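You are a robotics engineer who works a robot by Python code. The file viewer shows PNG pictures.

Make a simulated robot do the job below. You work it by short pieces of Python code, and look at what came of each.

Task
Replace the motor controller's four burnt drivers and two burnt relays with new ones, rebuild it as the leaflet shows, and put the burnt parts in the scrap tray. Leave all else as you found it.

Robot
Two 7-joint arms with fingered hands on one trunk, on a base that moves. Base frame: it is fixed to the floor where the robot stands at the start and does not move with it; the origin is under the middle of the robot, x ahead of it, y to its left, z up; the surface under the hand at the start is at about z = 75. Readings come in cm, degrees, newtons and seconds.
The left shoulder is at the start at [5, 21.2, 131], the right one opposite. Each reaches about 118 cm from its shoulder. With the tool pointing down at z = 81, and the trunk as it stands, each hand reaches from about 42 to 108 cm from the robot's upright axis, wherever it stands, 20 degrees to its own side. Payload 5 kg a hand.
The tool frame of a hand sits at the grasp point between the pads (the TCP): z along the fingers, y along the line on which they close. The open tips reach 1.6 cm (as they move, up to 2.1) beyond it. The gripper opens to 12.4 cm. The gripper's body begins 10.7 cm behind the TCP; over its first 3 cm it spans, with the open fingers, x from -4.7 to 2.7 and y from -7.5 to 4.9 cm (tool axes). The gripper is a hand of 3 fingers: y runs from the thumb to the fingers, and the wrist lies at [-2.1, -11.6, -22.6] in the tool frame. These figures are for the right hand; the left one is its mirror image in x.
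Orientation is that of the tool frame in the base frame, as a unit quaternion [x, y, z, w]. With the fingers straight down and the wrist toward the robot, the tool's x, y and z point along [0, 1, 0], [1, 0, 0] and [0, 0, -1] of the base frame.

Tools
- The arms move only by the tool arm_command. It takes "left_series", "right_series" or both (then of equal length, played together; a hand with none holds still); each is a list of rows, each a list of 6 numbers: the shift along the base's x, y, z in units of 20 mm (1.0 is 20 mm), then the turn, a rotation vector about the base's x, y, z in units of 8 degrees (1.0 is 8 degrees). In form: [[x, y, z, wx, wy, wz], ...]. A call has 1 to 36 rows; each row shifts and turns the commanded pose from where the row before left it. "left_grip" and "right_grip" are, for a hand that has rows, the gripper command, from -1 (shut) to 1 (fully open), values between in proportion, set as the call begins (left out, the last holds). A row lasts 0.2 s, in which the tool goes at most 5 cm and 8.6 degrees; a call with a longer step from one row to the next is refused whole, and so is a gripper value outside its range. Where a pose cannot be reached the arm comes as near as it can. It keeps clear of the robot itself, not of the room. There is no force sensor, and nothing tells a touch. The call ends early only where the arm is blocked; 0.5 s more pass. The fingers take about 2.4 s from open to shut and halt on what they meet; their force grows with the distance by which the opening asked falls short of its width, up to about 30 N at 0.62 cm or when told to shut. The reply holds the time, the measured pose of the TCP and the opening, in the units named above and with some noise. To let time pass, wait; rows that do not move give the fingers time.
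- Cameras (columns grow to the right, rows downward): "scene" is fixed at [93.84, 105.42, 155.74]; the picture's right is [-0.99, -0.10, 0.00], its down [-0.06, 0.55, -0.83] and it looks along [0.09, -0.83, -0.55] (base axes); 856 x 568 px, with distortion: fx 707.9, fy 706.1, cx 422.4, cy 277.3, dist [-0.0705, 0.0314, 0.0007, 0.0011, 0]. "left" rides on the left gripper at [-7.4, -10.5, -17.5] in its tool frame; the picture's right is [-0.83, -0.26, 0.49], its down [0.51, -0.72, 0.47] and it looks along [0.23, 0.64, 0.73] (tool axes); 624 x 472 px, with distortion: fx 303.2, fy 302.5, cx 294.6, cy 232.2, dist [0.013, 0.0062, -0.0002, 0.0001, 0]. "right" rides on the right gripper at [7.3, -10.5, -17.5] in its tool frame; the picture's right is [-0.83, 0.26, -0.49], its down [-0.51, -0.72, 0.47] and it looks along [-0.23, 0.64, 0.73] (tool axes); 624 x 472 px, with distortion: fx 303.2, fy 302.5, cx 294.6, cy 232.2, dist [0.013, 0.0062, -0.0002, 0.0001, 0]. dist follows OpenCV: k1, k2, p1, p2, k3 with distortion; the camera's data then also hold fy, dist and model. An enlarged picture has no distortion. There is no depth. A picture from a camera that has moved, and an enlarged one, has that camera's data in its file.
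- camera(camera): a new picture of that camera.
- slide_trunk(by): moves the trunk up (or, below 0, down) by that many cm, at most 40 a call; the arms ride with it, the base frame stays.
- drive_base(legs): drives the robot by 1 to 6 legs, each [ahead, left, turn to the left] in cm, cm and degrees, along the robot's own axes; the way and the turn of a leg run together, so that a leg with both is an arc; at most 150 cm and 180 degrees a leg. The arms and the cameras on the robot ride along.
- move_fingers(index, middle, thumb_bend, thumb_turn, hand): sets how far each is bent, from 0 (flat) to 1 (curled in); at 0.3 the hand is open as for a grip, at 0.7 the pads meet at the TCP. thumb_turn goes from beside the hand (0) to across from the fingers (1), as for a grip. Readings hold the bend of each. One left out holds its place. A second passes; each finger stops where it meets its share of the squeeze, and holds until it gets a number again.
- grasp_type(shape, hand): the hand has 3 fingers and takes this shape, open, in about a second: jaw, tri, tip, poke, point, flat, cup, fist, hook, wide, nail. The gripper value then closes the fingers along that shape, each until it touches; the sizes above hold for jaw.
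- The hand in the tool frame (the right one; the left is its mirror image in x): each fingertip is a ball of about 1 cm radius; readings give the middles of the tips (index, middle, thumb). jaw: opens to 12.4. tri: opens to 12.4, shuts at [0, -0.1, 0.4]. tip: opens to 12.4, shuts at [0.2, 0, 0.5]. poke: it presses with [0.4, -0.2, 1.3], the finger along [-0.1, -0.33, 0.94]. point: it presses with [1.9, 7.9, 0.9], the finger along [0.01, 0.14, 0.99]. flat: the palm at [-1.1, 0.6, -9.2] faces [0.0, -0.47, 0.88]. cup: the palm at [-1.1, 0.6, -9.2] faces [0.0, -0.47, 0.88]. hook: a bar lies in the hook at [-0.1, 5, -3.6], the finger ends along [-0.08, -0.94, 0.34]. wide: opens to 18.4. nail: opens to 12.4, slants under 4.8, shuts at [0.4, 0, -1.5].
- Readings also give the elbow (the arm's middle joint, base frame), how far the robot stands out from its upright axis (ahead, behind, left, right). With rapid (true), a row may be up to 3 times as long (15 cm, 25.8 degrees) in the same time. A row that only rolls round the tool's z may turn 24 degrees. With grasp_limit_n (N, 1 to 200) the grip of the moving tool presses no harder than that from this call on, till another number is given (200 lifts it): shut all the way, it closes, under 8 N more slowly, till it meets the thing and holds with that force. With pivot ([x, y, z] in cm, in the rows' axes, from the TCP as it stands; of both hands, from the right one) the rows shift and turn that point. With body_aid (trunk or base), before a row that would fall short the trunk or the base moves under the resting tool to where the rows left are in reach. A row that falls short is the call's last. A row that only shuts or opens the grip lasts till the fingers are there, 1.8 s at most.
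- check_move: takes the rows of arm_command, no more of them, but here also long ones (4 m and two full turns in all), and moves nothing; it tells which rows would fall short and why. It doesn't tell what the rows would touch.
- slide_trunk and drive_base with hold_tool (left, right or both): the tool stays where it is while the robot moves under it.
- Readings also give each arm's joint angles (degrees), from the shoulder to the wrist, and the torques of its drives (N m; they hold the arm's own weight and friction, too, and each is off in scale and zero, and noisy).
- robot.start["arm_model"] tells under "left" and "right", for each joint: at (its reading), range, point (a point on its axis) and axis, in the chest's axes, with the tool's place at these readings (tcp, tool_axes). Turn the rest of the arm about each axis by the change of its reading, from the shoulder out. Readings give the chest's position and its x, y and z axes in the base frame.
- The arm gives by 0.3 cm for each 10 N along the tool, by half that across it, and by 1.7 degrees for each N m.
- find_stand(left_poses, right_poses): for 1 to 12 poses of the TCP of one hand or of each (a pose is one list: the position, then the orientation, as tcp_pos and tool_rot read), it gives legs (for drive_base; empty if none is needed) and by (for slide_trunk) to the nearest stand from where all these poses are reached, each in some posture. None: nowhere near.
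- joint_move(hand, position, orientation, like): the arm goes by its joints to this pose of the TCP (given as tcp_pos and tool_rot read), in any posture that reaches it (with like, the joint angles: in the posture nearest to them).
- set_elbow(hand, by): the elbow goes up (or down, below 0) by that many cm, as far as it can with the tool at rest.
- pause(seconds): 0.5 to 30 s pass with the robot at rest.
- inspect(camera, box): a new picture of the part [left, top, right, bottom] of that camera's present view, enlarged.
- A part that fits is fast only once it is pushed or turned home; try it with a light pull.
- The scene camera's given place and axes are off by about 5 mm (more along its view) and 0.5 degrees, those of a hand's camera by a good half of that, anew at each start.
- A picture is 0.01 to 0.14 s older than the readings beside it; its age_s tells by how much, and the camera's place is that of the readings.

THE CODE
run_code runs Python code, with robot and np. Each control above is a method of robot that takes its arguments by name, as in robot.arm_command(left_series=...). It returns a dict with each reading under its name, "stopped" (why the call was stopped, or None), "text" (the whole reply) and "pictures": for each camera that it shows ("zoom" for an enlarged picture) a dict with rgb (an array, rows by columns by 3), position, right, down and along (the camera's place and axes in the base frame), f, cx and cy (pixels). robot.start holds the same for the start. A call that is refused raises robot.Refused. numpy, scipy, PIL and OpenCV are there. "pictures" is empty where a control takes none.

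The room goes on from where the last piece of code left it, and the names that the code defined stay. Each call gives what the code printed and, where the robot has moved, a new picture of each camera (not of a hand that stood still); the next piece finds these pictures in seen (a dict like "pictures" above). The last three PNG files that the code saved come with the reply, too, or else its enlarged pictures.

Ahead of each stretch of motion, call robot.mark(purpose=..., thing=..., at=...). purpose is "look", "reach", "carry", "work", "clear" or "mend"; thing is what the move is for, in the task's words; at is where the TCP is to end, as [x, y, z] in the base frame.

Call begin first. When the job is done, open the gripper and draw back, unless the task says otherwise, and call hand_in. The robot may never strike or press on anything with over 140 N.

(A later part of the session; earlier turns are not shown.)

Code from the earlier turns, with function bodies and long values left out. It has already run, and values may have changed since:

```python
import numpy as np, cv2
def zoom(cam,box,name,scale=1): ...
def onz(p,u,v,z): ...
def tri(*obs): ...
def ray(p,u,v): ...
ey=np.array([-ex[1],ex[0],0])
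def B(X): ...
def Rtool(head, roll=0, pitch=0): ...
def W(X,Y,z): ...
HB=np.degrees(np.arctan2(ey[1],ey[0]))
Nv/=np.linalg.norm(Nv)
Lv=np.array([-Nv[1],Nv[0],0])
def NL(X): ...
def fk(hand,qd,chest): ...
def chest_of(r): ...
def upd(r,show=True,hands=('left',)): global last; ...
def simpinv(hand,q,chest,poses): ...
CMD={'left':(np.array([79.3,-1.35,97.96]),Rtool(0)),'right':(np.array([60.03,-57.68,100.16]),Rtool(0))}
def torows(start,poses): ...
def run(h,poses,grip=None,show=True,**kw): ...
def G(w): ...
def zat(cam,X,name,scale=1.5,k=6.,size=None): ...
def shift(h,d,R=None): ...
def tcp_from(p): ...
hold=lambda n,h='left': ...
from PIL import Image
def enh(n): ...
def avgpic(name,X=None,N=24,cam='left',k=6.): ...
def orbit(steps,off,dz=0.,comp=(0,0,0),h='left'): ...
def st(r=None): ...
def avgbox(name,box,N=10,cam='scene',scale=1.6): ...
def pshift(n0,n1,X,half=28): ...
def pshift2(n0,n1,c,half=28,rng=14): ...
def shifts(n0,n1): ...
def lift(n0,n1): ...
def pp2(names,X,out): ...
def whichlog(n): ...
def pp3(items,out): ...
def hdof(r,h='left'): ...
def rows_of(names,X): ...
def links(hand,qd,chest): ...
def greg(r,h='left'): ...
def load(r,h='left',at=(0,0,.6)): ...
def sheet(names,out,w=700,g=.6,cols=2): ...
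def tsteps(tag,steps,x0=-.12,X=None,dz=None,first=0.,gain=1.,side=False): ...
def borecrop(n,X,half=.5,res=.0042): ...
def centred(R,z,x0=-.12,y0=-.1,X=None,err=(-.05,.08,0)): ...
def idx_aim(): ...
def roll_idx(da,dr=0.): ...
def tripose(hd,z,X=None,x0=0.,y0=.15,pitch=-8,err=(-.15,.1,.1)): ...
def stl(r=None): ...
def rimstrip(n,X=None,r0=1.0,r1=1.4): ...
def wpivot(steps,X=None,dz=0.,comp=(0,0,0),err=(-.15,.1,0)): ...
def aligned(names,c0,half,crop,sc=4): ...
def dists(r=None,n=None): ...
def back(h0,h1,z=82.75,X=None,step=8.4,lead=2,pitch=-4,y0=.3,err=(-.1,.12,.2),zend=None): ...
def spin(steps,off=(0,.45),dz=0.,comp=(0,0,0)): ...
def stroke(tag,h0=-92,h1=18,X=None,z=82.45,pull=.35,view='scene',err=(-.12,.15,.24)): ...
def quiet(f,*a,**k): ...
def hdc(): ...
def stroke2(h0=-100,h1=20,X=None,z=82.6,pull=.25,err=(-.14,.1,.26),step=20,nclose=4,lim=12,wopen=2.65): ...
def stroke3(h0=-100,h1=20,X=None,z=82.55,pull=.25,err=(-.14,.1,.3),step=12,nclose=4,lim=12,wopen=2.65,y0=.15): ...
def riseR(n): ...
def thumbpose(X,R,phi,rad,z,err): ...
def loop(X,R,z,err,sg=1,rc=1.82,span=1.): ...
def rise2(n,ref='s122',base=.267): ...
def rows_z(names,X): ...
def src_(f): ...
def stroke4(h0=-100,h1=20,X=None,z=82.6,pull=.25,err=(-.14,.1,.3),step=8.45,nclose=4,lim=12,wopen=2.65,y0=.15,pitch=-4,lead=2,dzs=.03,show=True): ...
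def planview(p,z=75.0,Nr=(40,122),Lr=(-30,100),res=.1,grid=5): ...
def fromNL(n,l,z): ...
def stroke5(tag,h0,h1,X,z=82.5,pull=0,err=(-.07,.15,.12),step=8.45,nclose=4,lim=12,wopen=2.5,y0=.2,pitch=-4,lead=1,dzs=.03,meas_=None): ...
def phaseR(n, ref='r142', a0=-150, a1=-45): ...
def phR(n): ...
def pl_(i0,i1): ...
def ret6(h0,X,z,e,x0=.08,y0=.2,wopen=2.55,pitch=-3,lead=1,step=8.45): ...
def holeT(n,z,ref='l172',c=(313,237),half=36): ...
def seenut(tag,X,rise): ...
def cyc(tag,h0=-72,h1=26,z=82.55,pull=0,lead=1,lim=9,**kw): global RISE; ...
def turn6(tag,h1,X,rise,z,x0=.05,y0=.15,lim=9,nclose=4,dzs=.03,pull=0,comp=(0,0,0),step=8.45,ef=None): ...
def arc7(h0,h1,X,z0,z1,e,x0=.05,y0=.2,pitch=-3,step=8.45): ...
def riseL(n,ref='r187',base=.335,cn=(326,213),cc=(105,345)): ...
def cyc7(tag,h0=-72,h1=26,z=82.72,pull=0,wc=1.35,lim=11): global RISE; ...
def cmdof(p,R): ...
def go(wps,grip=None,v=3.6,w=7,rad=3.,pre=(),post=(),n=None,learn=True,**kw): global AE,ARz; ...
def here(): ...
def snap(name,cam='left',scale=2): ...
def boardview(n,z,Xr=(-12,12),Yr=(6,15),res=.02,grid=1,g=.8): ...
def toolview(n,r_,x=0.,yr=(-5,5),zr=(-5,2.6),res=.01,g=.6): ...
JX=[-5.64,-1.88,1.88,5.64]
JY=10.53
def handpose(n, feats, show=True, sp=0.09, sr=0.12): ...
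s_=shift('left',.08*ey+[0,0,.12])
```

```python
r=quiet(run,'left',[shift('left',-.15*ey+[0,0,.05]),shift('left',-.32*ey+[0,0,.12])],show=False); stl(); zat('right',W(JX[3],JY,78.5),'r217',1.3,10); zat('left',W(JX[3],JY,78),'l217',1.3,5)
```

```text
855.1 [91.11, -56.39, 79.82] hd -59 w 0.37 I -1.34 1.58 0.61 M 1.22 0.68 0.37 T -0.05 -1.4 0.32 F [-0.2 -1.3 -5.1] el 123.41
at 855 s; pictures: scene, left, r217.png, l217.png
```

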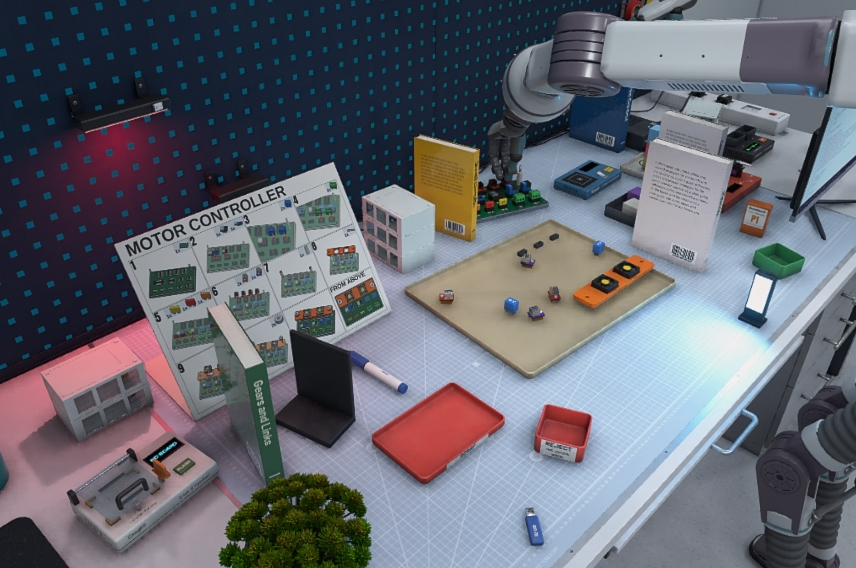

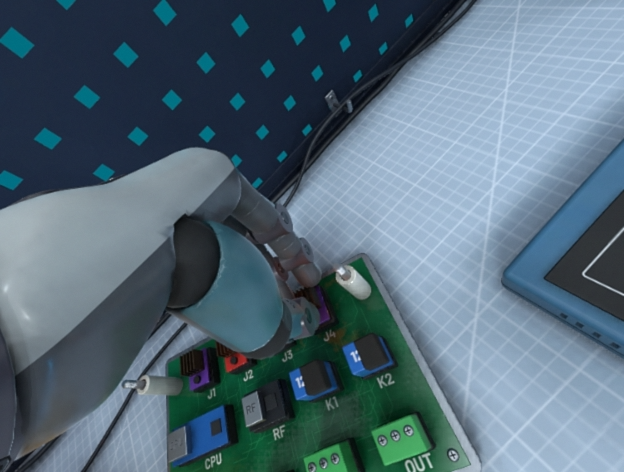

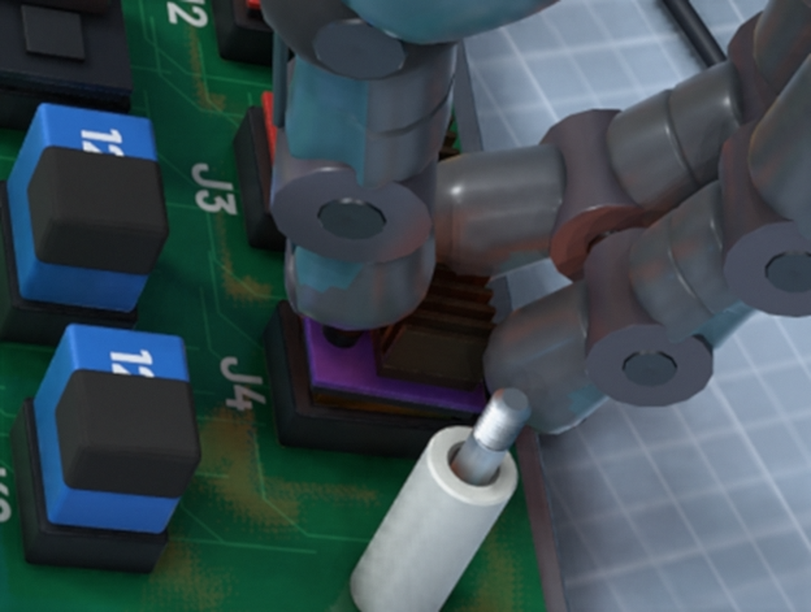

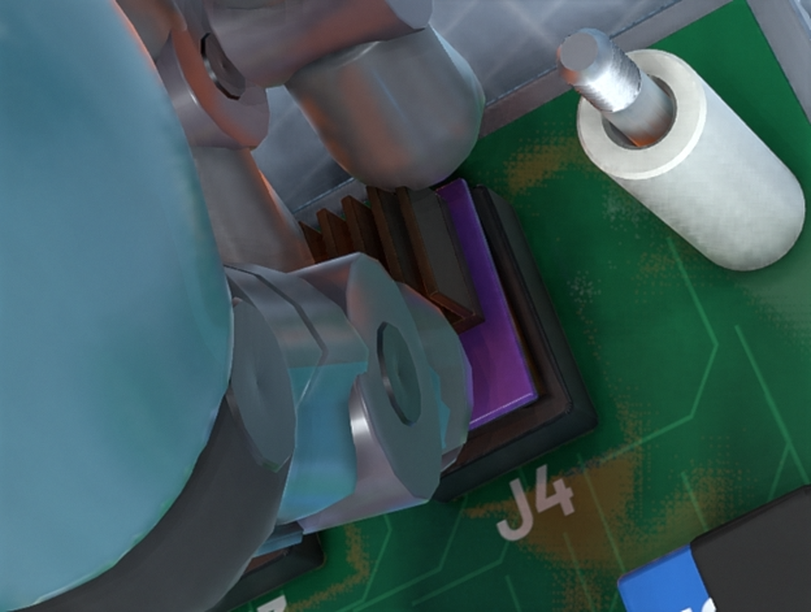

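```python
r=quiet(run,'left',[shift('left',[0,0,d_]) for d_ in (.12,.24,.36)],show=False); stl(); zat('right',W(JX[3],JY,78.5),'r218',1.3,10); zat('left',W(JX[3],JY,78),'l218',1.3,5)
```

```text
856.2 [91.1, -56.6, 80.41] hd -59 w 0.08 I -1.16 0.58 0.41 M 1.29 0.43 0.36 T 0.04 -0.67 0.23 F [-0.8 -2.1  3. ] el 124.28
at 856 s; pictures: scene, left, r218.png, l218.png
```

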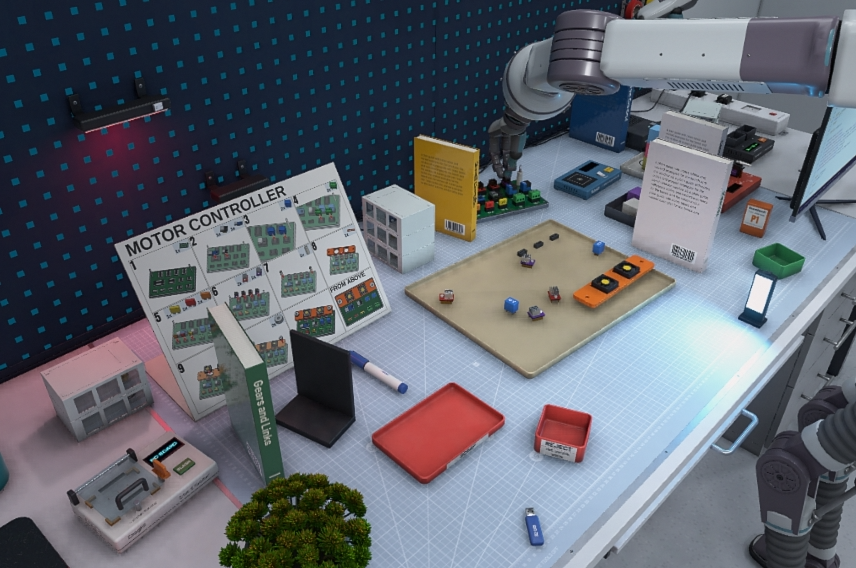

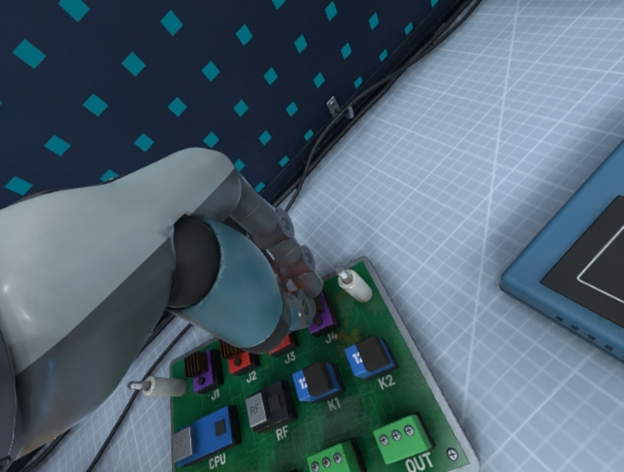

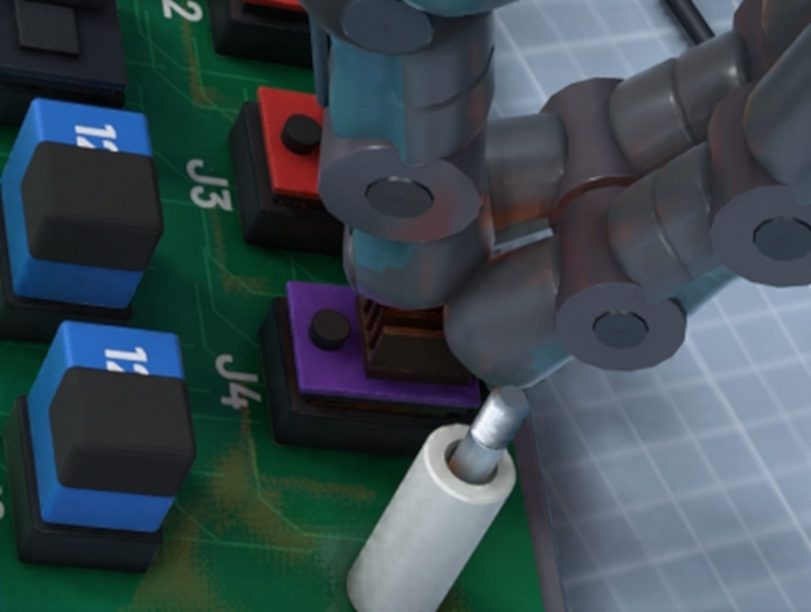

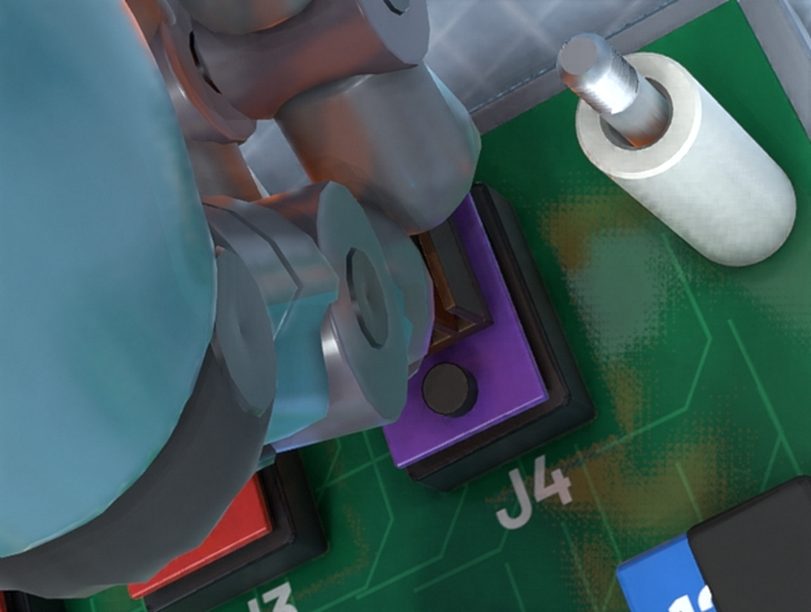

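```python
Rd=Rtool(HB,0,0); AE=np.array([0.03,.28,-.28])
robot.mark(purpose='mend',thing='burnt driver J4',at=list(np.round(W(JX[3],JY+.45,79.15),1)))
r=go([(W(JX[3],JY+.45,82.),Rd)],grip=G(2.4),v=1.3,learn=False)
r=robot.grasp_type(shape='tip',hand='left'); upd(r,False); stl()
r=quiet(run,'left',hold(1),grip=G(2.5),show=False); stl(); print(r['left_fingertips'])
zat('right',W(JX[3],JY,80),'r219',1.3,6); zat('left',W(JX[3],JY,78),'l219',1.3,5); zat('scene',W(JX[3],JY,81),'s219',1.,11)
```

```text
rows 3 clear (np.float64(6.6), 'wall') row 0 q [ 105.   20. -117.   66.   66.  -32.   50.]
   err [ 0.02  0.24 -0.54] [-0.   -0.    0.34]
857.3 [91.09, -56.53, 81.74] hd -59 w 2.45 I -1.29 2.13 0.52 M 1.28 2.2 0.41 T 0.01 -2.32 0.35 F [-0.3  0.   0.1] el 124.78
858.2 [91.1, -56.52, 81.77] hd -59 w 12.05 I -0.17 6.94 0.38 T 0.05 -7.18 0.28 F [-0.1 -0.7 -0.1] el 124.78
861.1 [91.09, -56.52, 81.76] hd -59 w 2.4 I -0.29 1.52 0.33 T -0.07 -1.35 0.05 F [-0.2 -0.6 -0.3] el 124.78
[[-0.29, 1.52, 0.33], [1.33, -0.35, -6.13], [-0.07, -1.35, 0.05]]
at 861 s; pictures: scene, left, r219.png, l219.png, s219.png
```

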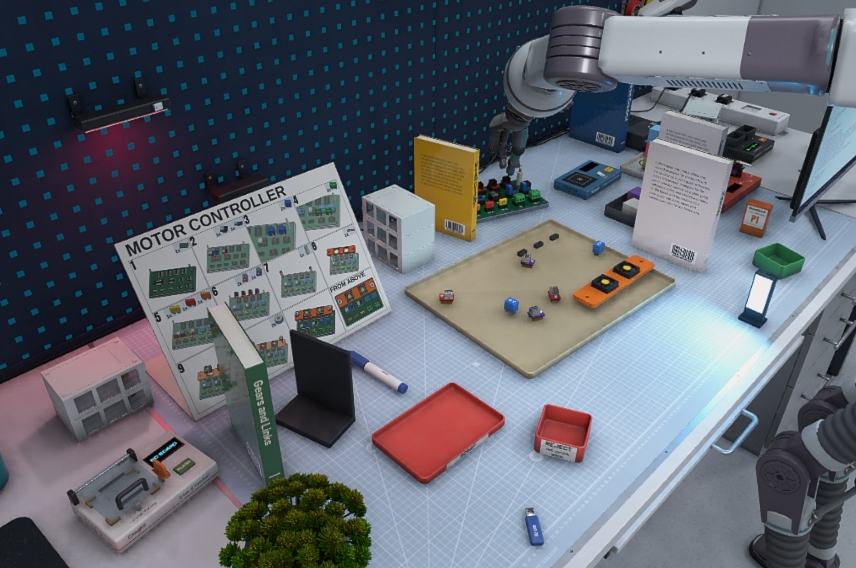

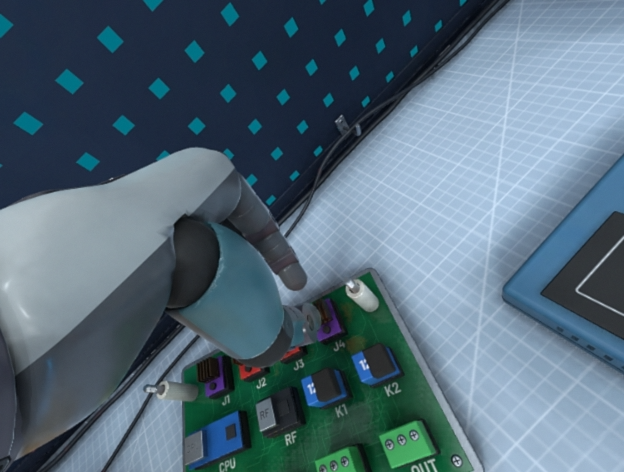

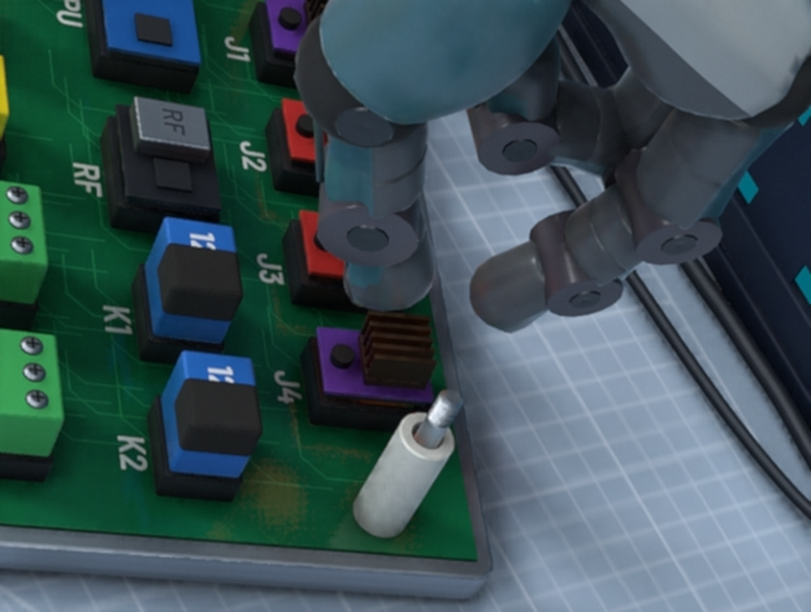

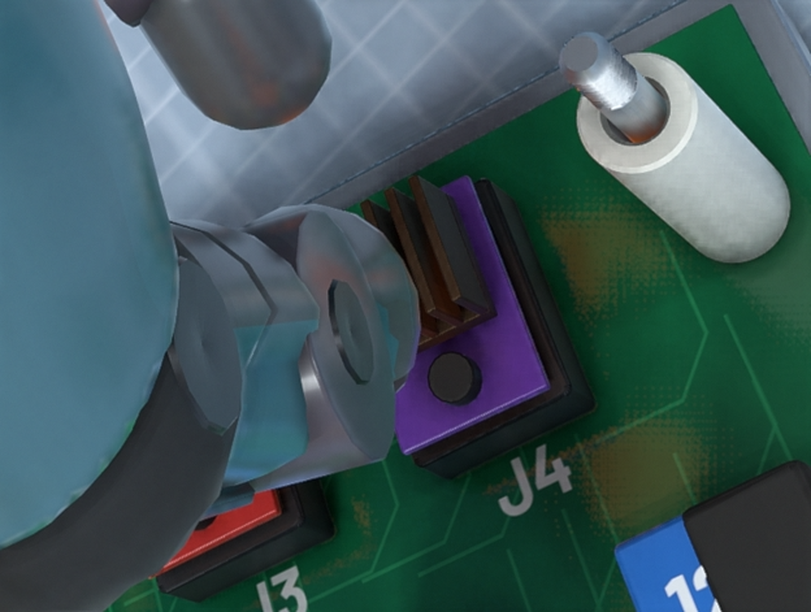

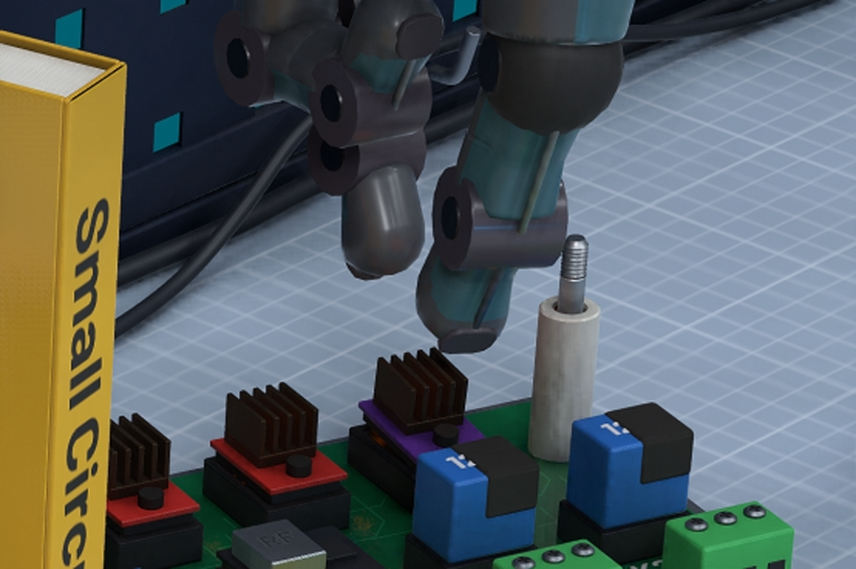

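```python
r=quiet(run,'left',hold(2),grip=G(2.8),show=False); stl(); print(r['left_fingertips'],r['left_bend'])
pt,Rt_=handpose('l219',[((9.4,10.52,81.38),(582,53)),((7.11,6.66,79),(617,549)),((6.72,9.05,76.15),(594,408))]); print(pt-CMD['left'][0])
for nm,u,v,z in [('pcb BR',468,177,77.6),('pcb FR',548,388,77.6),('pcb FL',406,455,77.6),('hs BR',415,176,78.85),('hs FR',456,298,78.85)]: print(nm,np.round(B(onz('l219',u,v,z)+pt-tcp_from('l219')[0]),2))
```

```text
862.0 [91.1, -56.52, 81.77] hd -59 w 2.65 I -0.2 2.37 0.5 T 0.0 -2.31 0.42 F [-0.1 -0.6 -0.4] el 124.78
[[-0.2, 2.37, 0.5], [1.33, -0.53, -5.59], [0.0, -2.31, 0.42]] [0.6, 0.93, 0.61, 1.0]
  corr [ 0.11  0.1  -0.01  0.03 -0.02 -0.05] rms cm 0.015 TCP board [ 5.65 11.02 81.83]
[ 0.043  0.242 -0.452]
pcb BR [ 6.7  11.84 77.59]
pcb FR [ 6.68  8.99 77.59]
pcb FL [ 4.74  9.03 77.59]
hs BR [ 6.43 11.54 78.84]
hs FR [ 6.39  9.93 78.84]
at 862 s; pictures: scene
```

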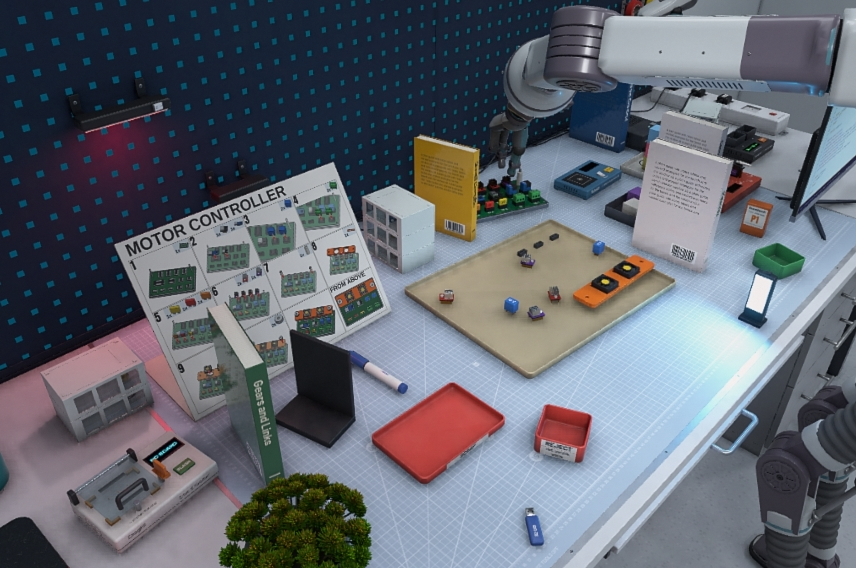

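```python
AE=np.array([.0,.26,-.4])
r=go([(W(5.53,10.87,79.2),Rd)],v=1.3); print(B(np.array(r['left_tcp_pos'])))
r=quiet(run,'left',hold(4),grip=-1,grasp_limit_n=22,show=False); stl(); print(B(np.array(r['left_tcp_pos'])))
zat('right',W(JX[3],JY,78.5),'r220',1.3,10); zat('left',W(JX[3],JY,78),'l220',1.3,5); zat('scene',W(JX[3],JY,78),'s220',1.,16)
```

```text
rows 4 clear (np.float64(6.6), 'wall') row 0 q [ 103.   19. -117.   64.   65.  -31.   50.]
   err [ 0.11  0.22 -0.35] [0.11 0.03 0.34]
863.3 [91.24, -56.38, 79.25] hd -59 w 2.65 I -0.2 2.37 0.5 T 0.0 -2.31 0.42 F [-0.  -0.7 -0.2] el 123.32
[ 5.459 10.961 79.25 ]
865.9 [91.22, -56.38, 79.1] hd -59 w 1.04 I -0.35 1.43 0.52 T -0.01 -1.66 0.26 F [ 1.  -3.7 -3.9] el 123.06
[ 5.477 10.951 79.1  ]
at 866 s; pictures: scene, left, r220.png, l220.png, s220.png
```

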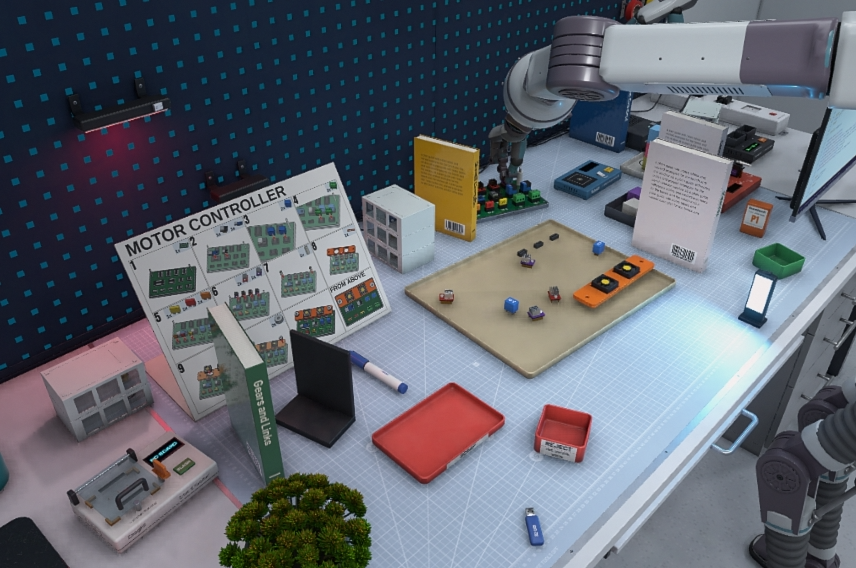

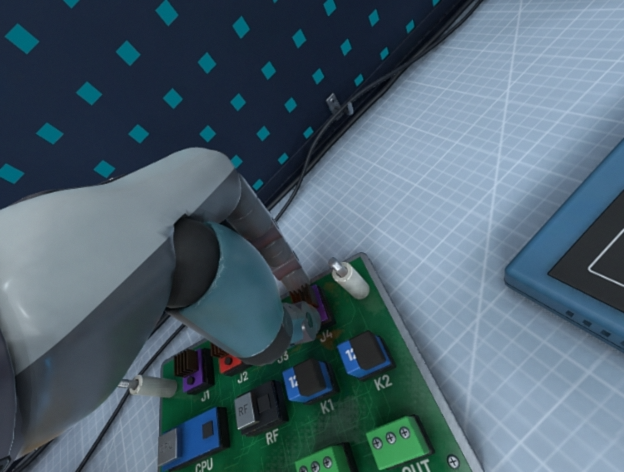

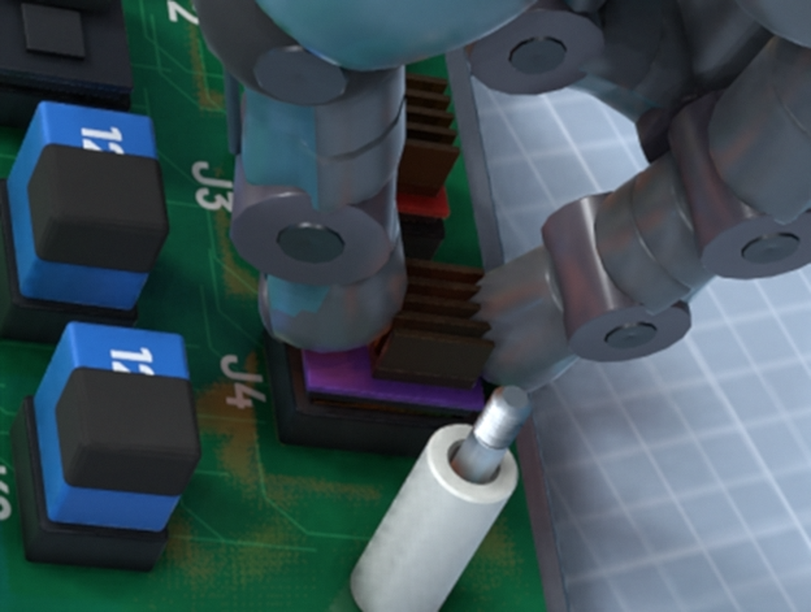

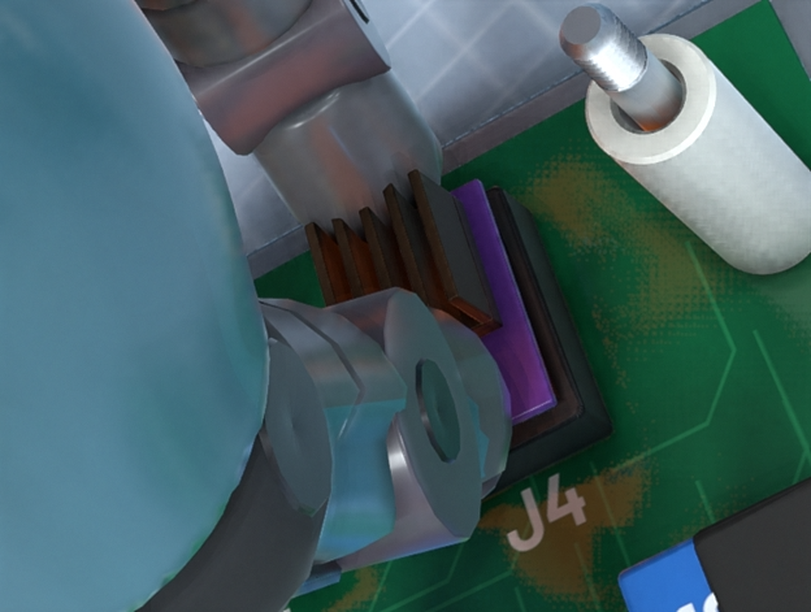

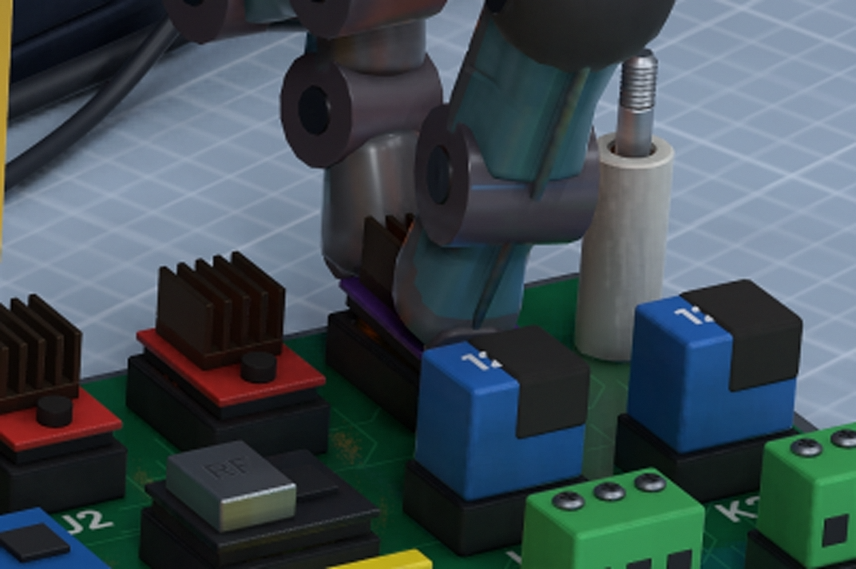

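```python
robot.mark(purpose='work',thing='burnt driver J4',at=list(np.round(W(5.5,11,81.3),1)))
r=quiet(run,'left',[shift('left',.15*ey+[0,0,d_]) for d_ in (.3,.8,1.4,2.)],show=False); stl()
zat('right',W(JX[3],JY,79.5),'r221',1.3,8); zat('left',W(JX[3],JY,79),'l221',1.3,5); zat('scene',W(JX[3],JY,79.5),'s221',1.,14)
```

```text
867.9 [91.25, -56.57, 81.26] hd -59 w 1.01 I -0.34 1.29 0.53 T -0.01 -1.69 0.34 F [-0.8  0.2  0.5] el 124.29
at 868 s; pictures: scene, left, r221.png, l221.png, s221.png
```

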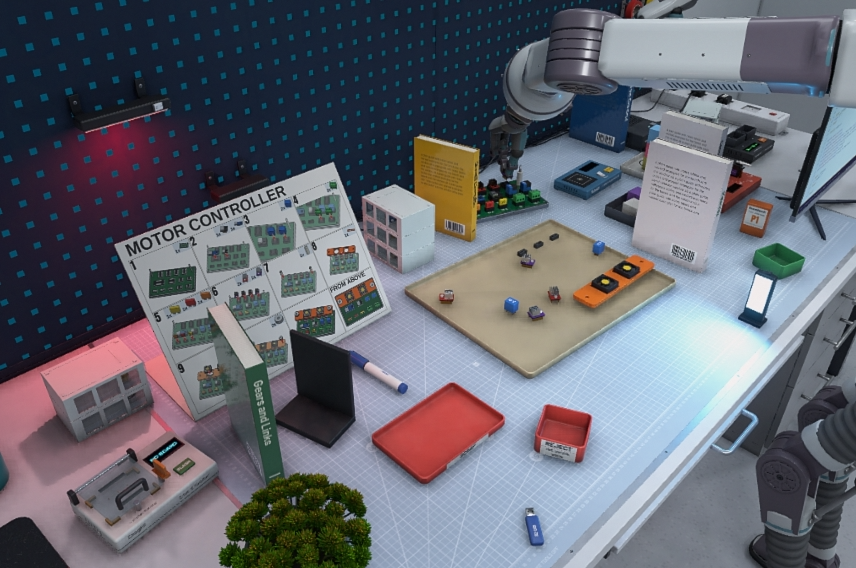

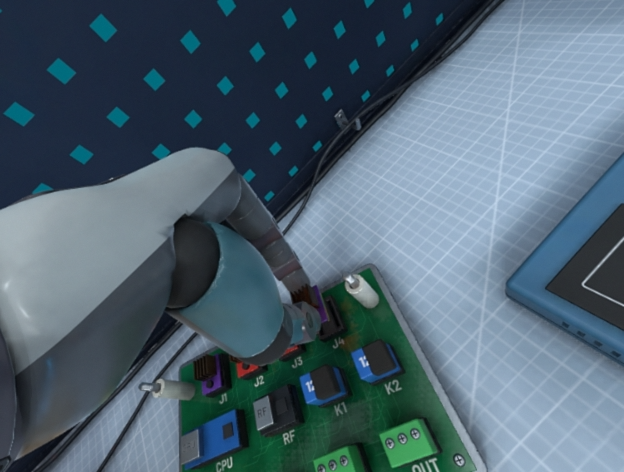

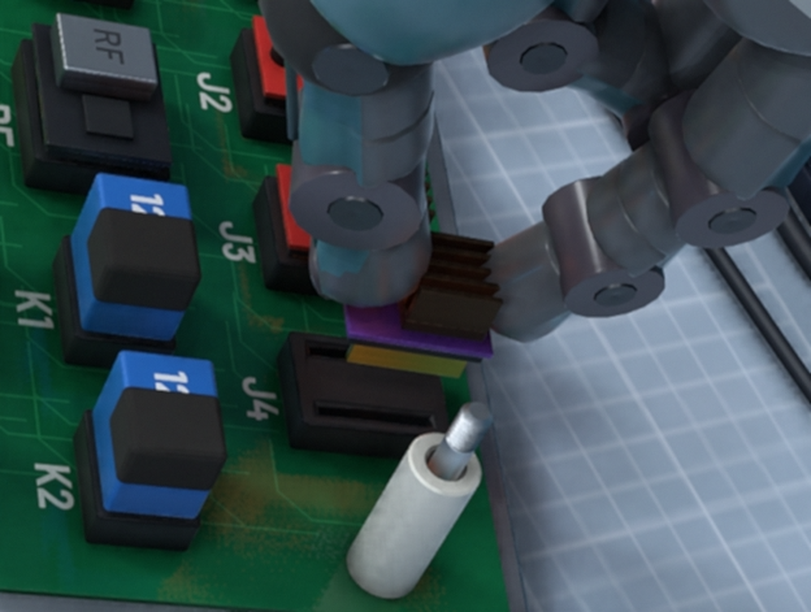

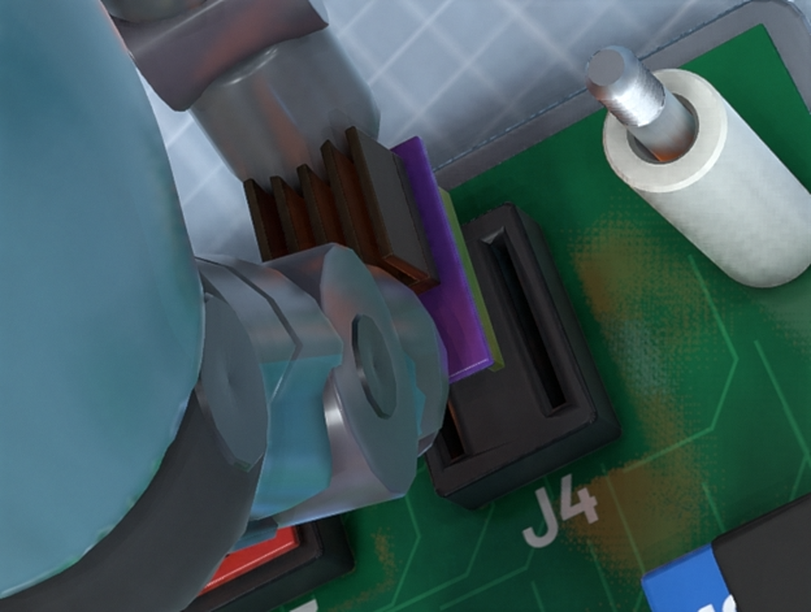

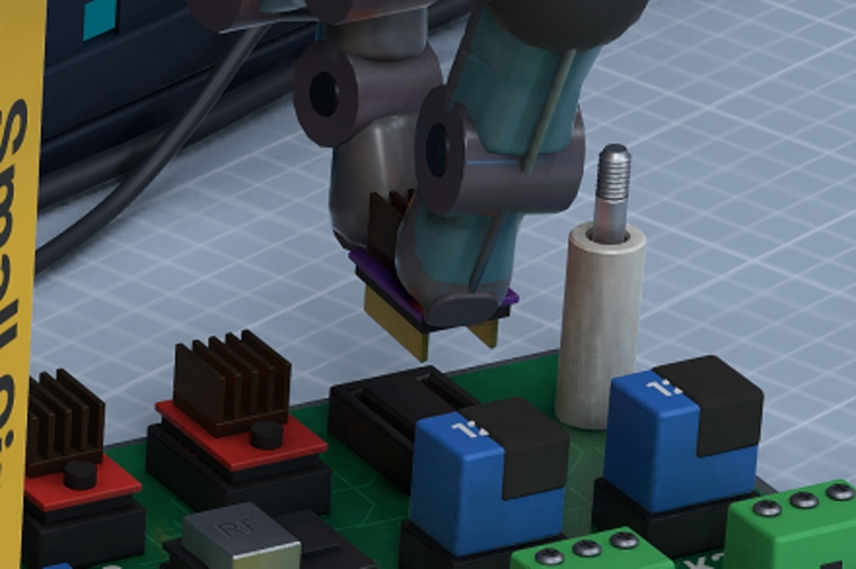

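```python
zoom('scene',[350,370,620,500],'sC',1.)
Image.fromarray(planview('sC',z=75.2,Nr=(35,75),Lr=(62,102),res=.05)).save('pv1.png')
SCR=[fromNL(n_,l_,75.2) for n_,l_ in [(61.1,89.2),(58.0,89.2),(54.9,89.2),(61.1,82.6),(58.0,82.6),(54.9,82.6)]]
p0,R0=here(); Rs=Rtool(30,0,0)
ps=go([(p0+[0,0,5],R0),(fromNL(84,30,87),Rtool(-40,0,0)),(SCR[0]+[0,0,10],Rs),(SCR[0]+[0,0,3.6],Rs)],v=4.4,rad=5,dry=True)
print(robot.check_move(left_series=torows(CMD['left'],ps))['text'])
qs=simpinv('left',np.array(last['left_joint angles']),chest_of(last),ps); print(np.round(qs[::3])); print([np.round(NL(fk('left',q_,chest_of(last))[2][3])) for q_ in qs[::3]])
```

```text
rows 24 clear (np.float64(3.8), 'bookend') row 20 q [ 110.   94. -127.  103.   35.  -57.  109.]
every row is in reach
left fingertips at the last pose, as now bent (base frame): [[105.5, 29.0, 78.3], [103.3, 29.6, 85.9], [102.7, 27.8, 78.5]]
[[ 105.   20. -116.   66.   66.  -33.   50.]
 [ 110.   32. -117.   89.   51.  -43.   71.]
 [ 111.   45. -118.  109.   39.  -55.   88.]
 [ 111.   58. -120.  119.   34.  -62.   96.]
 [ 111.   72. -121.  122.   32.  -65.  100.]
 [ 112.   84. -122.  121.   32.  -65.  101.]
 [ 112.   94. -122.  116.   34.  -65.  101.]
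 [ 112.   99. -122.  107.   38.  -62.  102.]]
[array([ 66.,  48., 126.]), array([ 63.,  57., 129.]), array([ 57.,  66., 130.]), array([ 49.,  74., 129.]), array([ 39.,  79., 129.]), array([ 29.,  82., 129.]), array([ 21.,  83., 129.]), array([ 17.,  83., 129.])]
at 868 s; pictures: scene, sC.png, pv1.png
```

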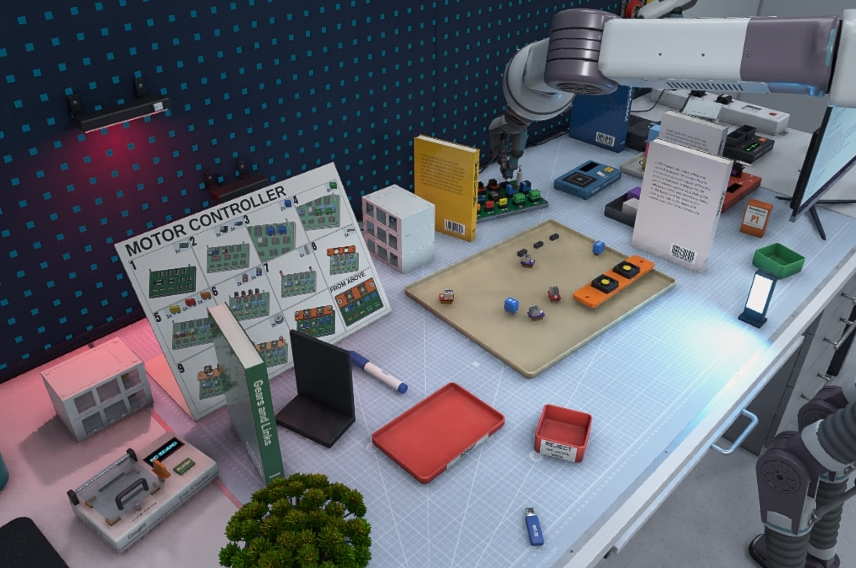

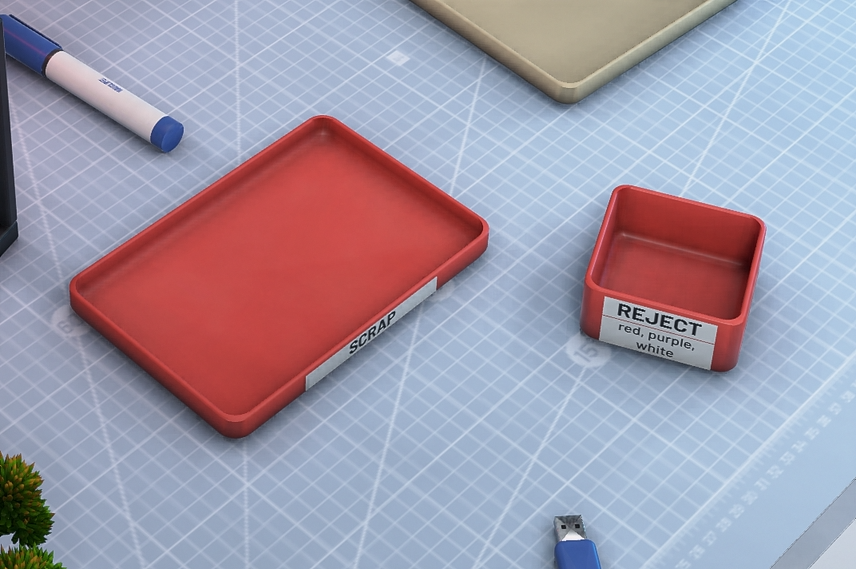

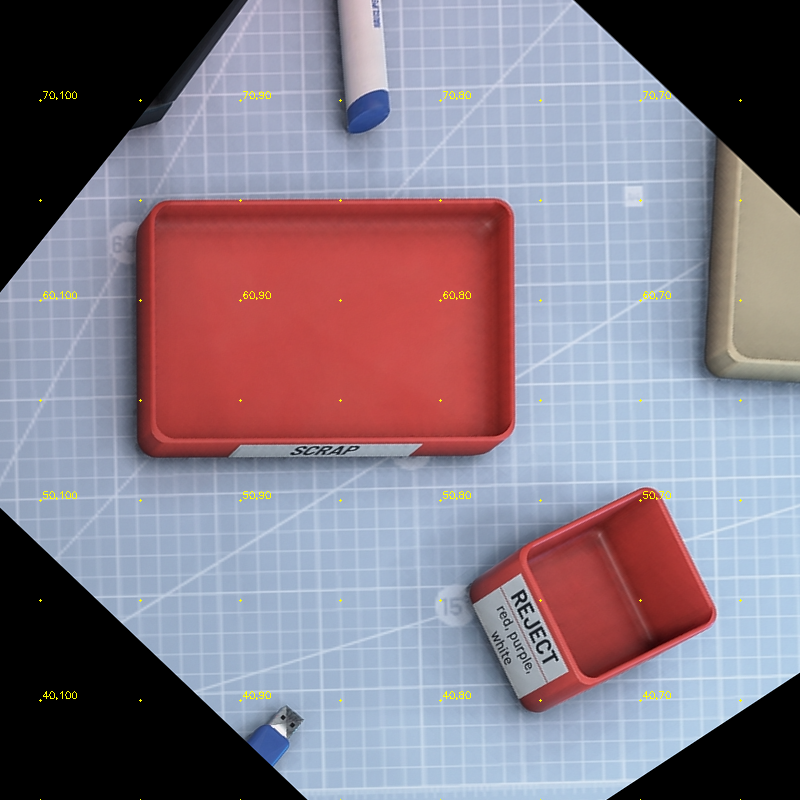

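```python
SCR=[fromNL(n_,l_,75.2) for n_,l_ in [(60.9,88.6),(57.9,89.4),(54.9,90.2),(61.0,82.0),(58.0,82.6),(55.0,83.2)]]
p0,R0=here()
robot.mark(purpose='carry',thing='burnt driver J4',at=list(np.round(SCR[0]+[0,0,2.8],1)))
r=go([(p0+[0,0,5],R0),(fromNL(84,30,87),Rtool(-40,0,0)),(SCR[0]+[0,0,10]-2*Lv-Nv,Rs),(SCR[0]+[0,0,3.15],Rs)],v=4.4,rad=5)
zat('scene',SCR[0]+[0,0,2],'s222',1.,8); zat('left',SCR[0]+[0,0,1.5],'l222',1.,4)
```

```text
rows 24 clear (np.float64(4.4), 'bookend') row 23 q [ 109.   94. -128.  103.   34.  -57.  111.]
   err [ 0.04  0.18 -0.37] [0.27 0.24 0.03]
873.2 [103.68, 28.28, 78.35] hd 30 w 1.01 I -0.34 1.29 0.53 T -0.1 -1.68 0.3 F [-0.2  0.6  1.7] el 128.62
at 873 s; pictures: scene, left, s222.png, l222.png
```

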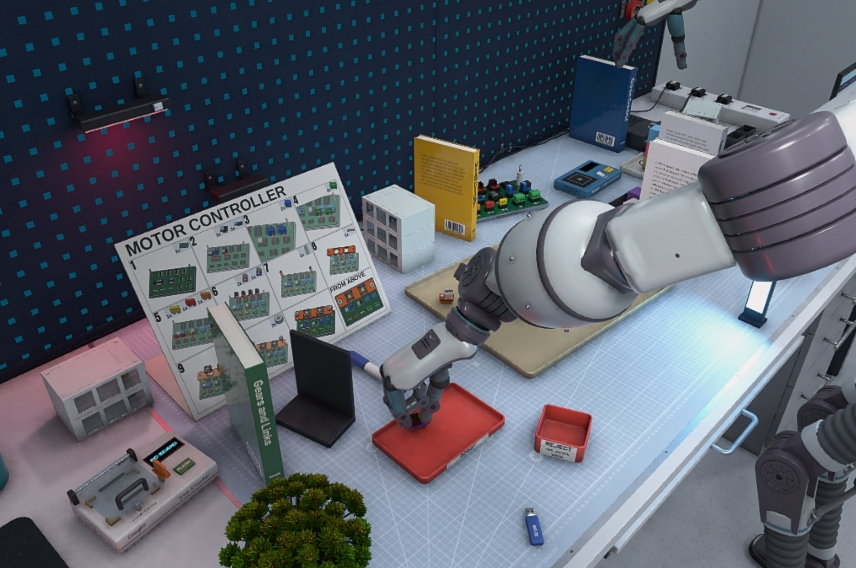

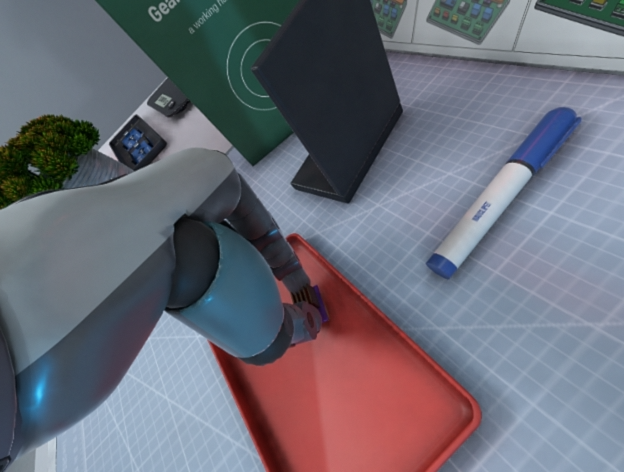

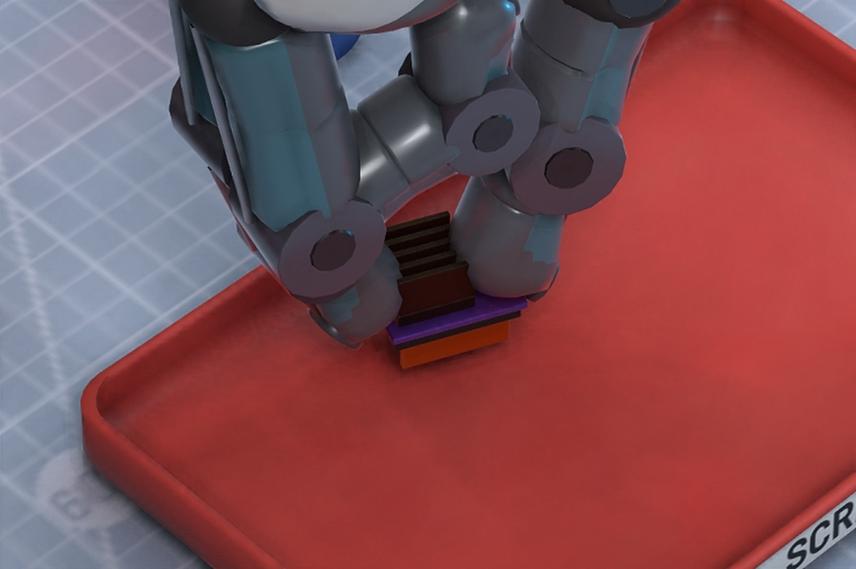

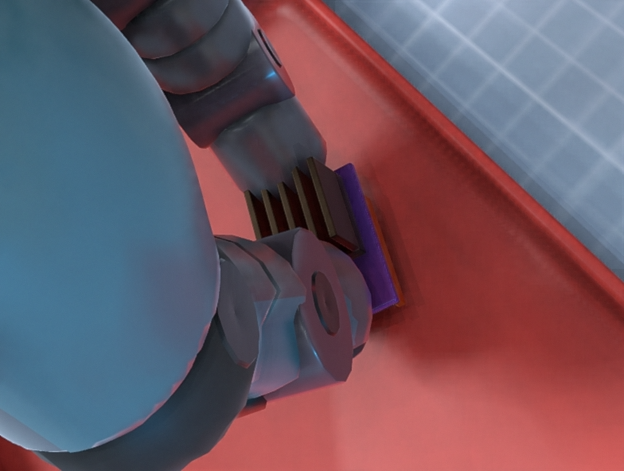

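```python
r=quiet(run,'left',[shift('left',[0,0,-.25]),shift('left',[0,0,-.38])],show=False); stl()
robot.mark(purpose='clear',thing='burnt driver J4',at=list(np.round(SCR[0]+[0,0,8],1)))
r=quiet(run,'left',hold(2),grip=G(2.7),show=False); stl(); zat('scene',SCR[0]+[0,0,2],'s223',1.,8)
p_,R_=tcp_from('l220')
X_,e_=tri(('r220',630,335),('l220',365,5)); print('DIP right face',np.round(R_.T@(X_-p_),2),e_)
for x_ in (-1.,-1.5,-2.,-2.5):
    o,d=ray('r220',772,248); t_=(x_-R_[:,0]@(o-p_))/(R_[:,0]@d); print('PIP right face',np.round(R_.T@(o+t_*d-p_),2))
X_,e_=tri(('r220',310,243),('l220',437,410)); print('thumb IP right face',np.round(R_.T@(X_-p_),2),e_)
for nm,u,v,z in [('slot R back',503,229,76.98),('slot R back2',481,238,76.98),('slot R front',572,404,76.98),('slot R front2',546,415,76.98),('slot L front',466,460,76.98),('sock FR',596,419,76.98),('sock BR',512,204,76.98),('sock FRb',621,436,76.15)]: print(nm,np.round(B(onz('l221',u,v,z)),2))
```

```text
873.9 [103.66, 28.19, 78.03] hd 30 w 1.01 I -0.34 1.29 0.53 T -0.1 -1.68 0.3 F [0.8 0.2 1.8] el 128.57
875.6 [103.65, 28.18, 78.03] hd 30 w 2.85 I -0.19 2.39 0.47 T -0.01 -2.54 0.32 F [0.5 0.3 1.8] el 128.57
DIP right face [-1.28  2.55 -0.61] [0.19 0.19]
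PIP right face [-1.    4.15 -2.98]
PIP right face [-1.5   3.79 -3.57]
PIP right face [-2.    3.43 -4.16]
PIP right face [-2.5   3.07 -4.76]
thumb IP right face [-1.12 -2.79 -1.74] [0.077 0.077]
slot R back [ 6.48 11.85 76.98]
slot R back2 [ 6.17 11.88 76.98]
slot R front [ 6.49  9.45 76.98]
slot R front2 [ 6.14  9.47 76.98]
slot L front [ 5.01  9.42 76.98]
sock FR [ 6.69  9.16 76.98]
sock BR [ 6.71 12.1  76.98]
sock FRb [ 6.68  9.16 76.15]
at 876 s; pictures: scene, left, s223.png
```

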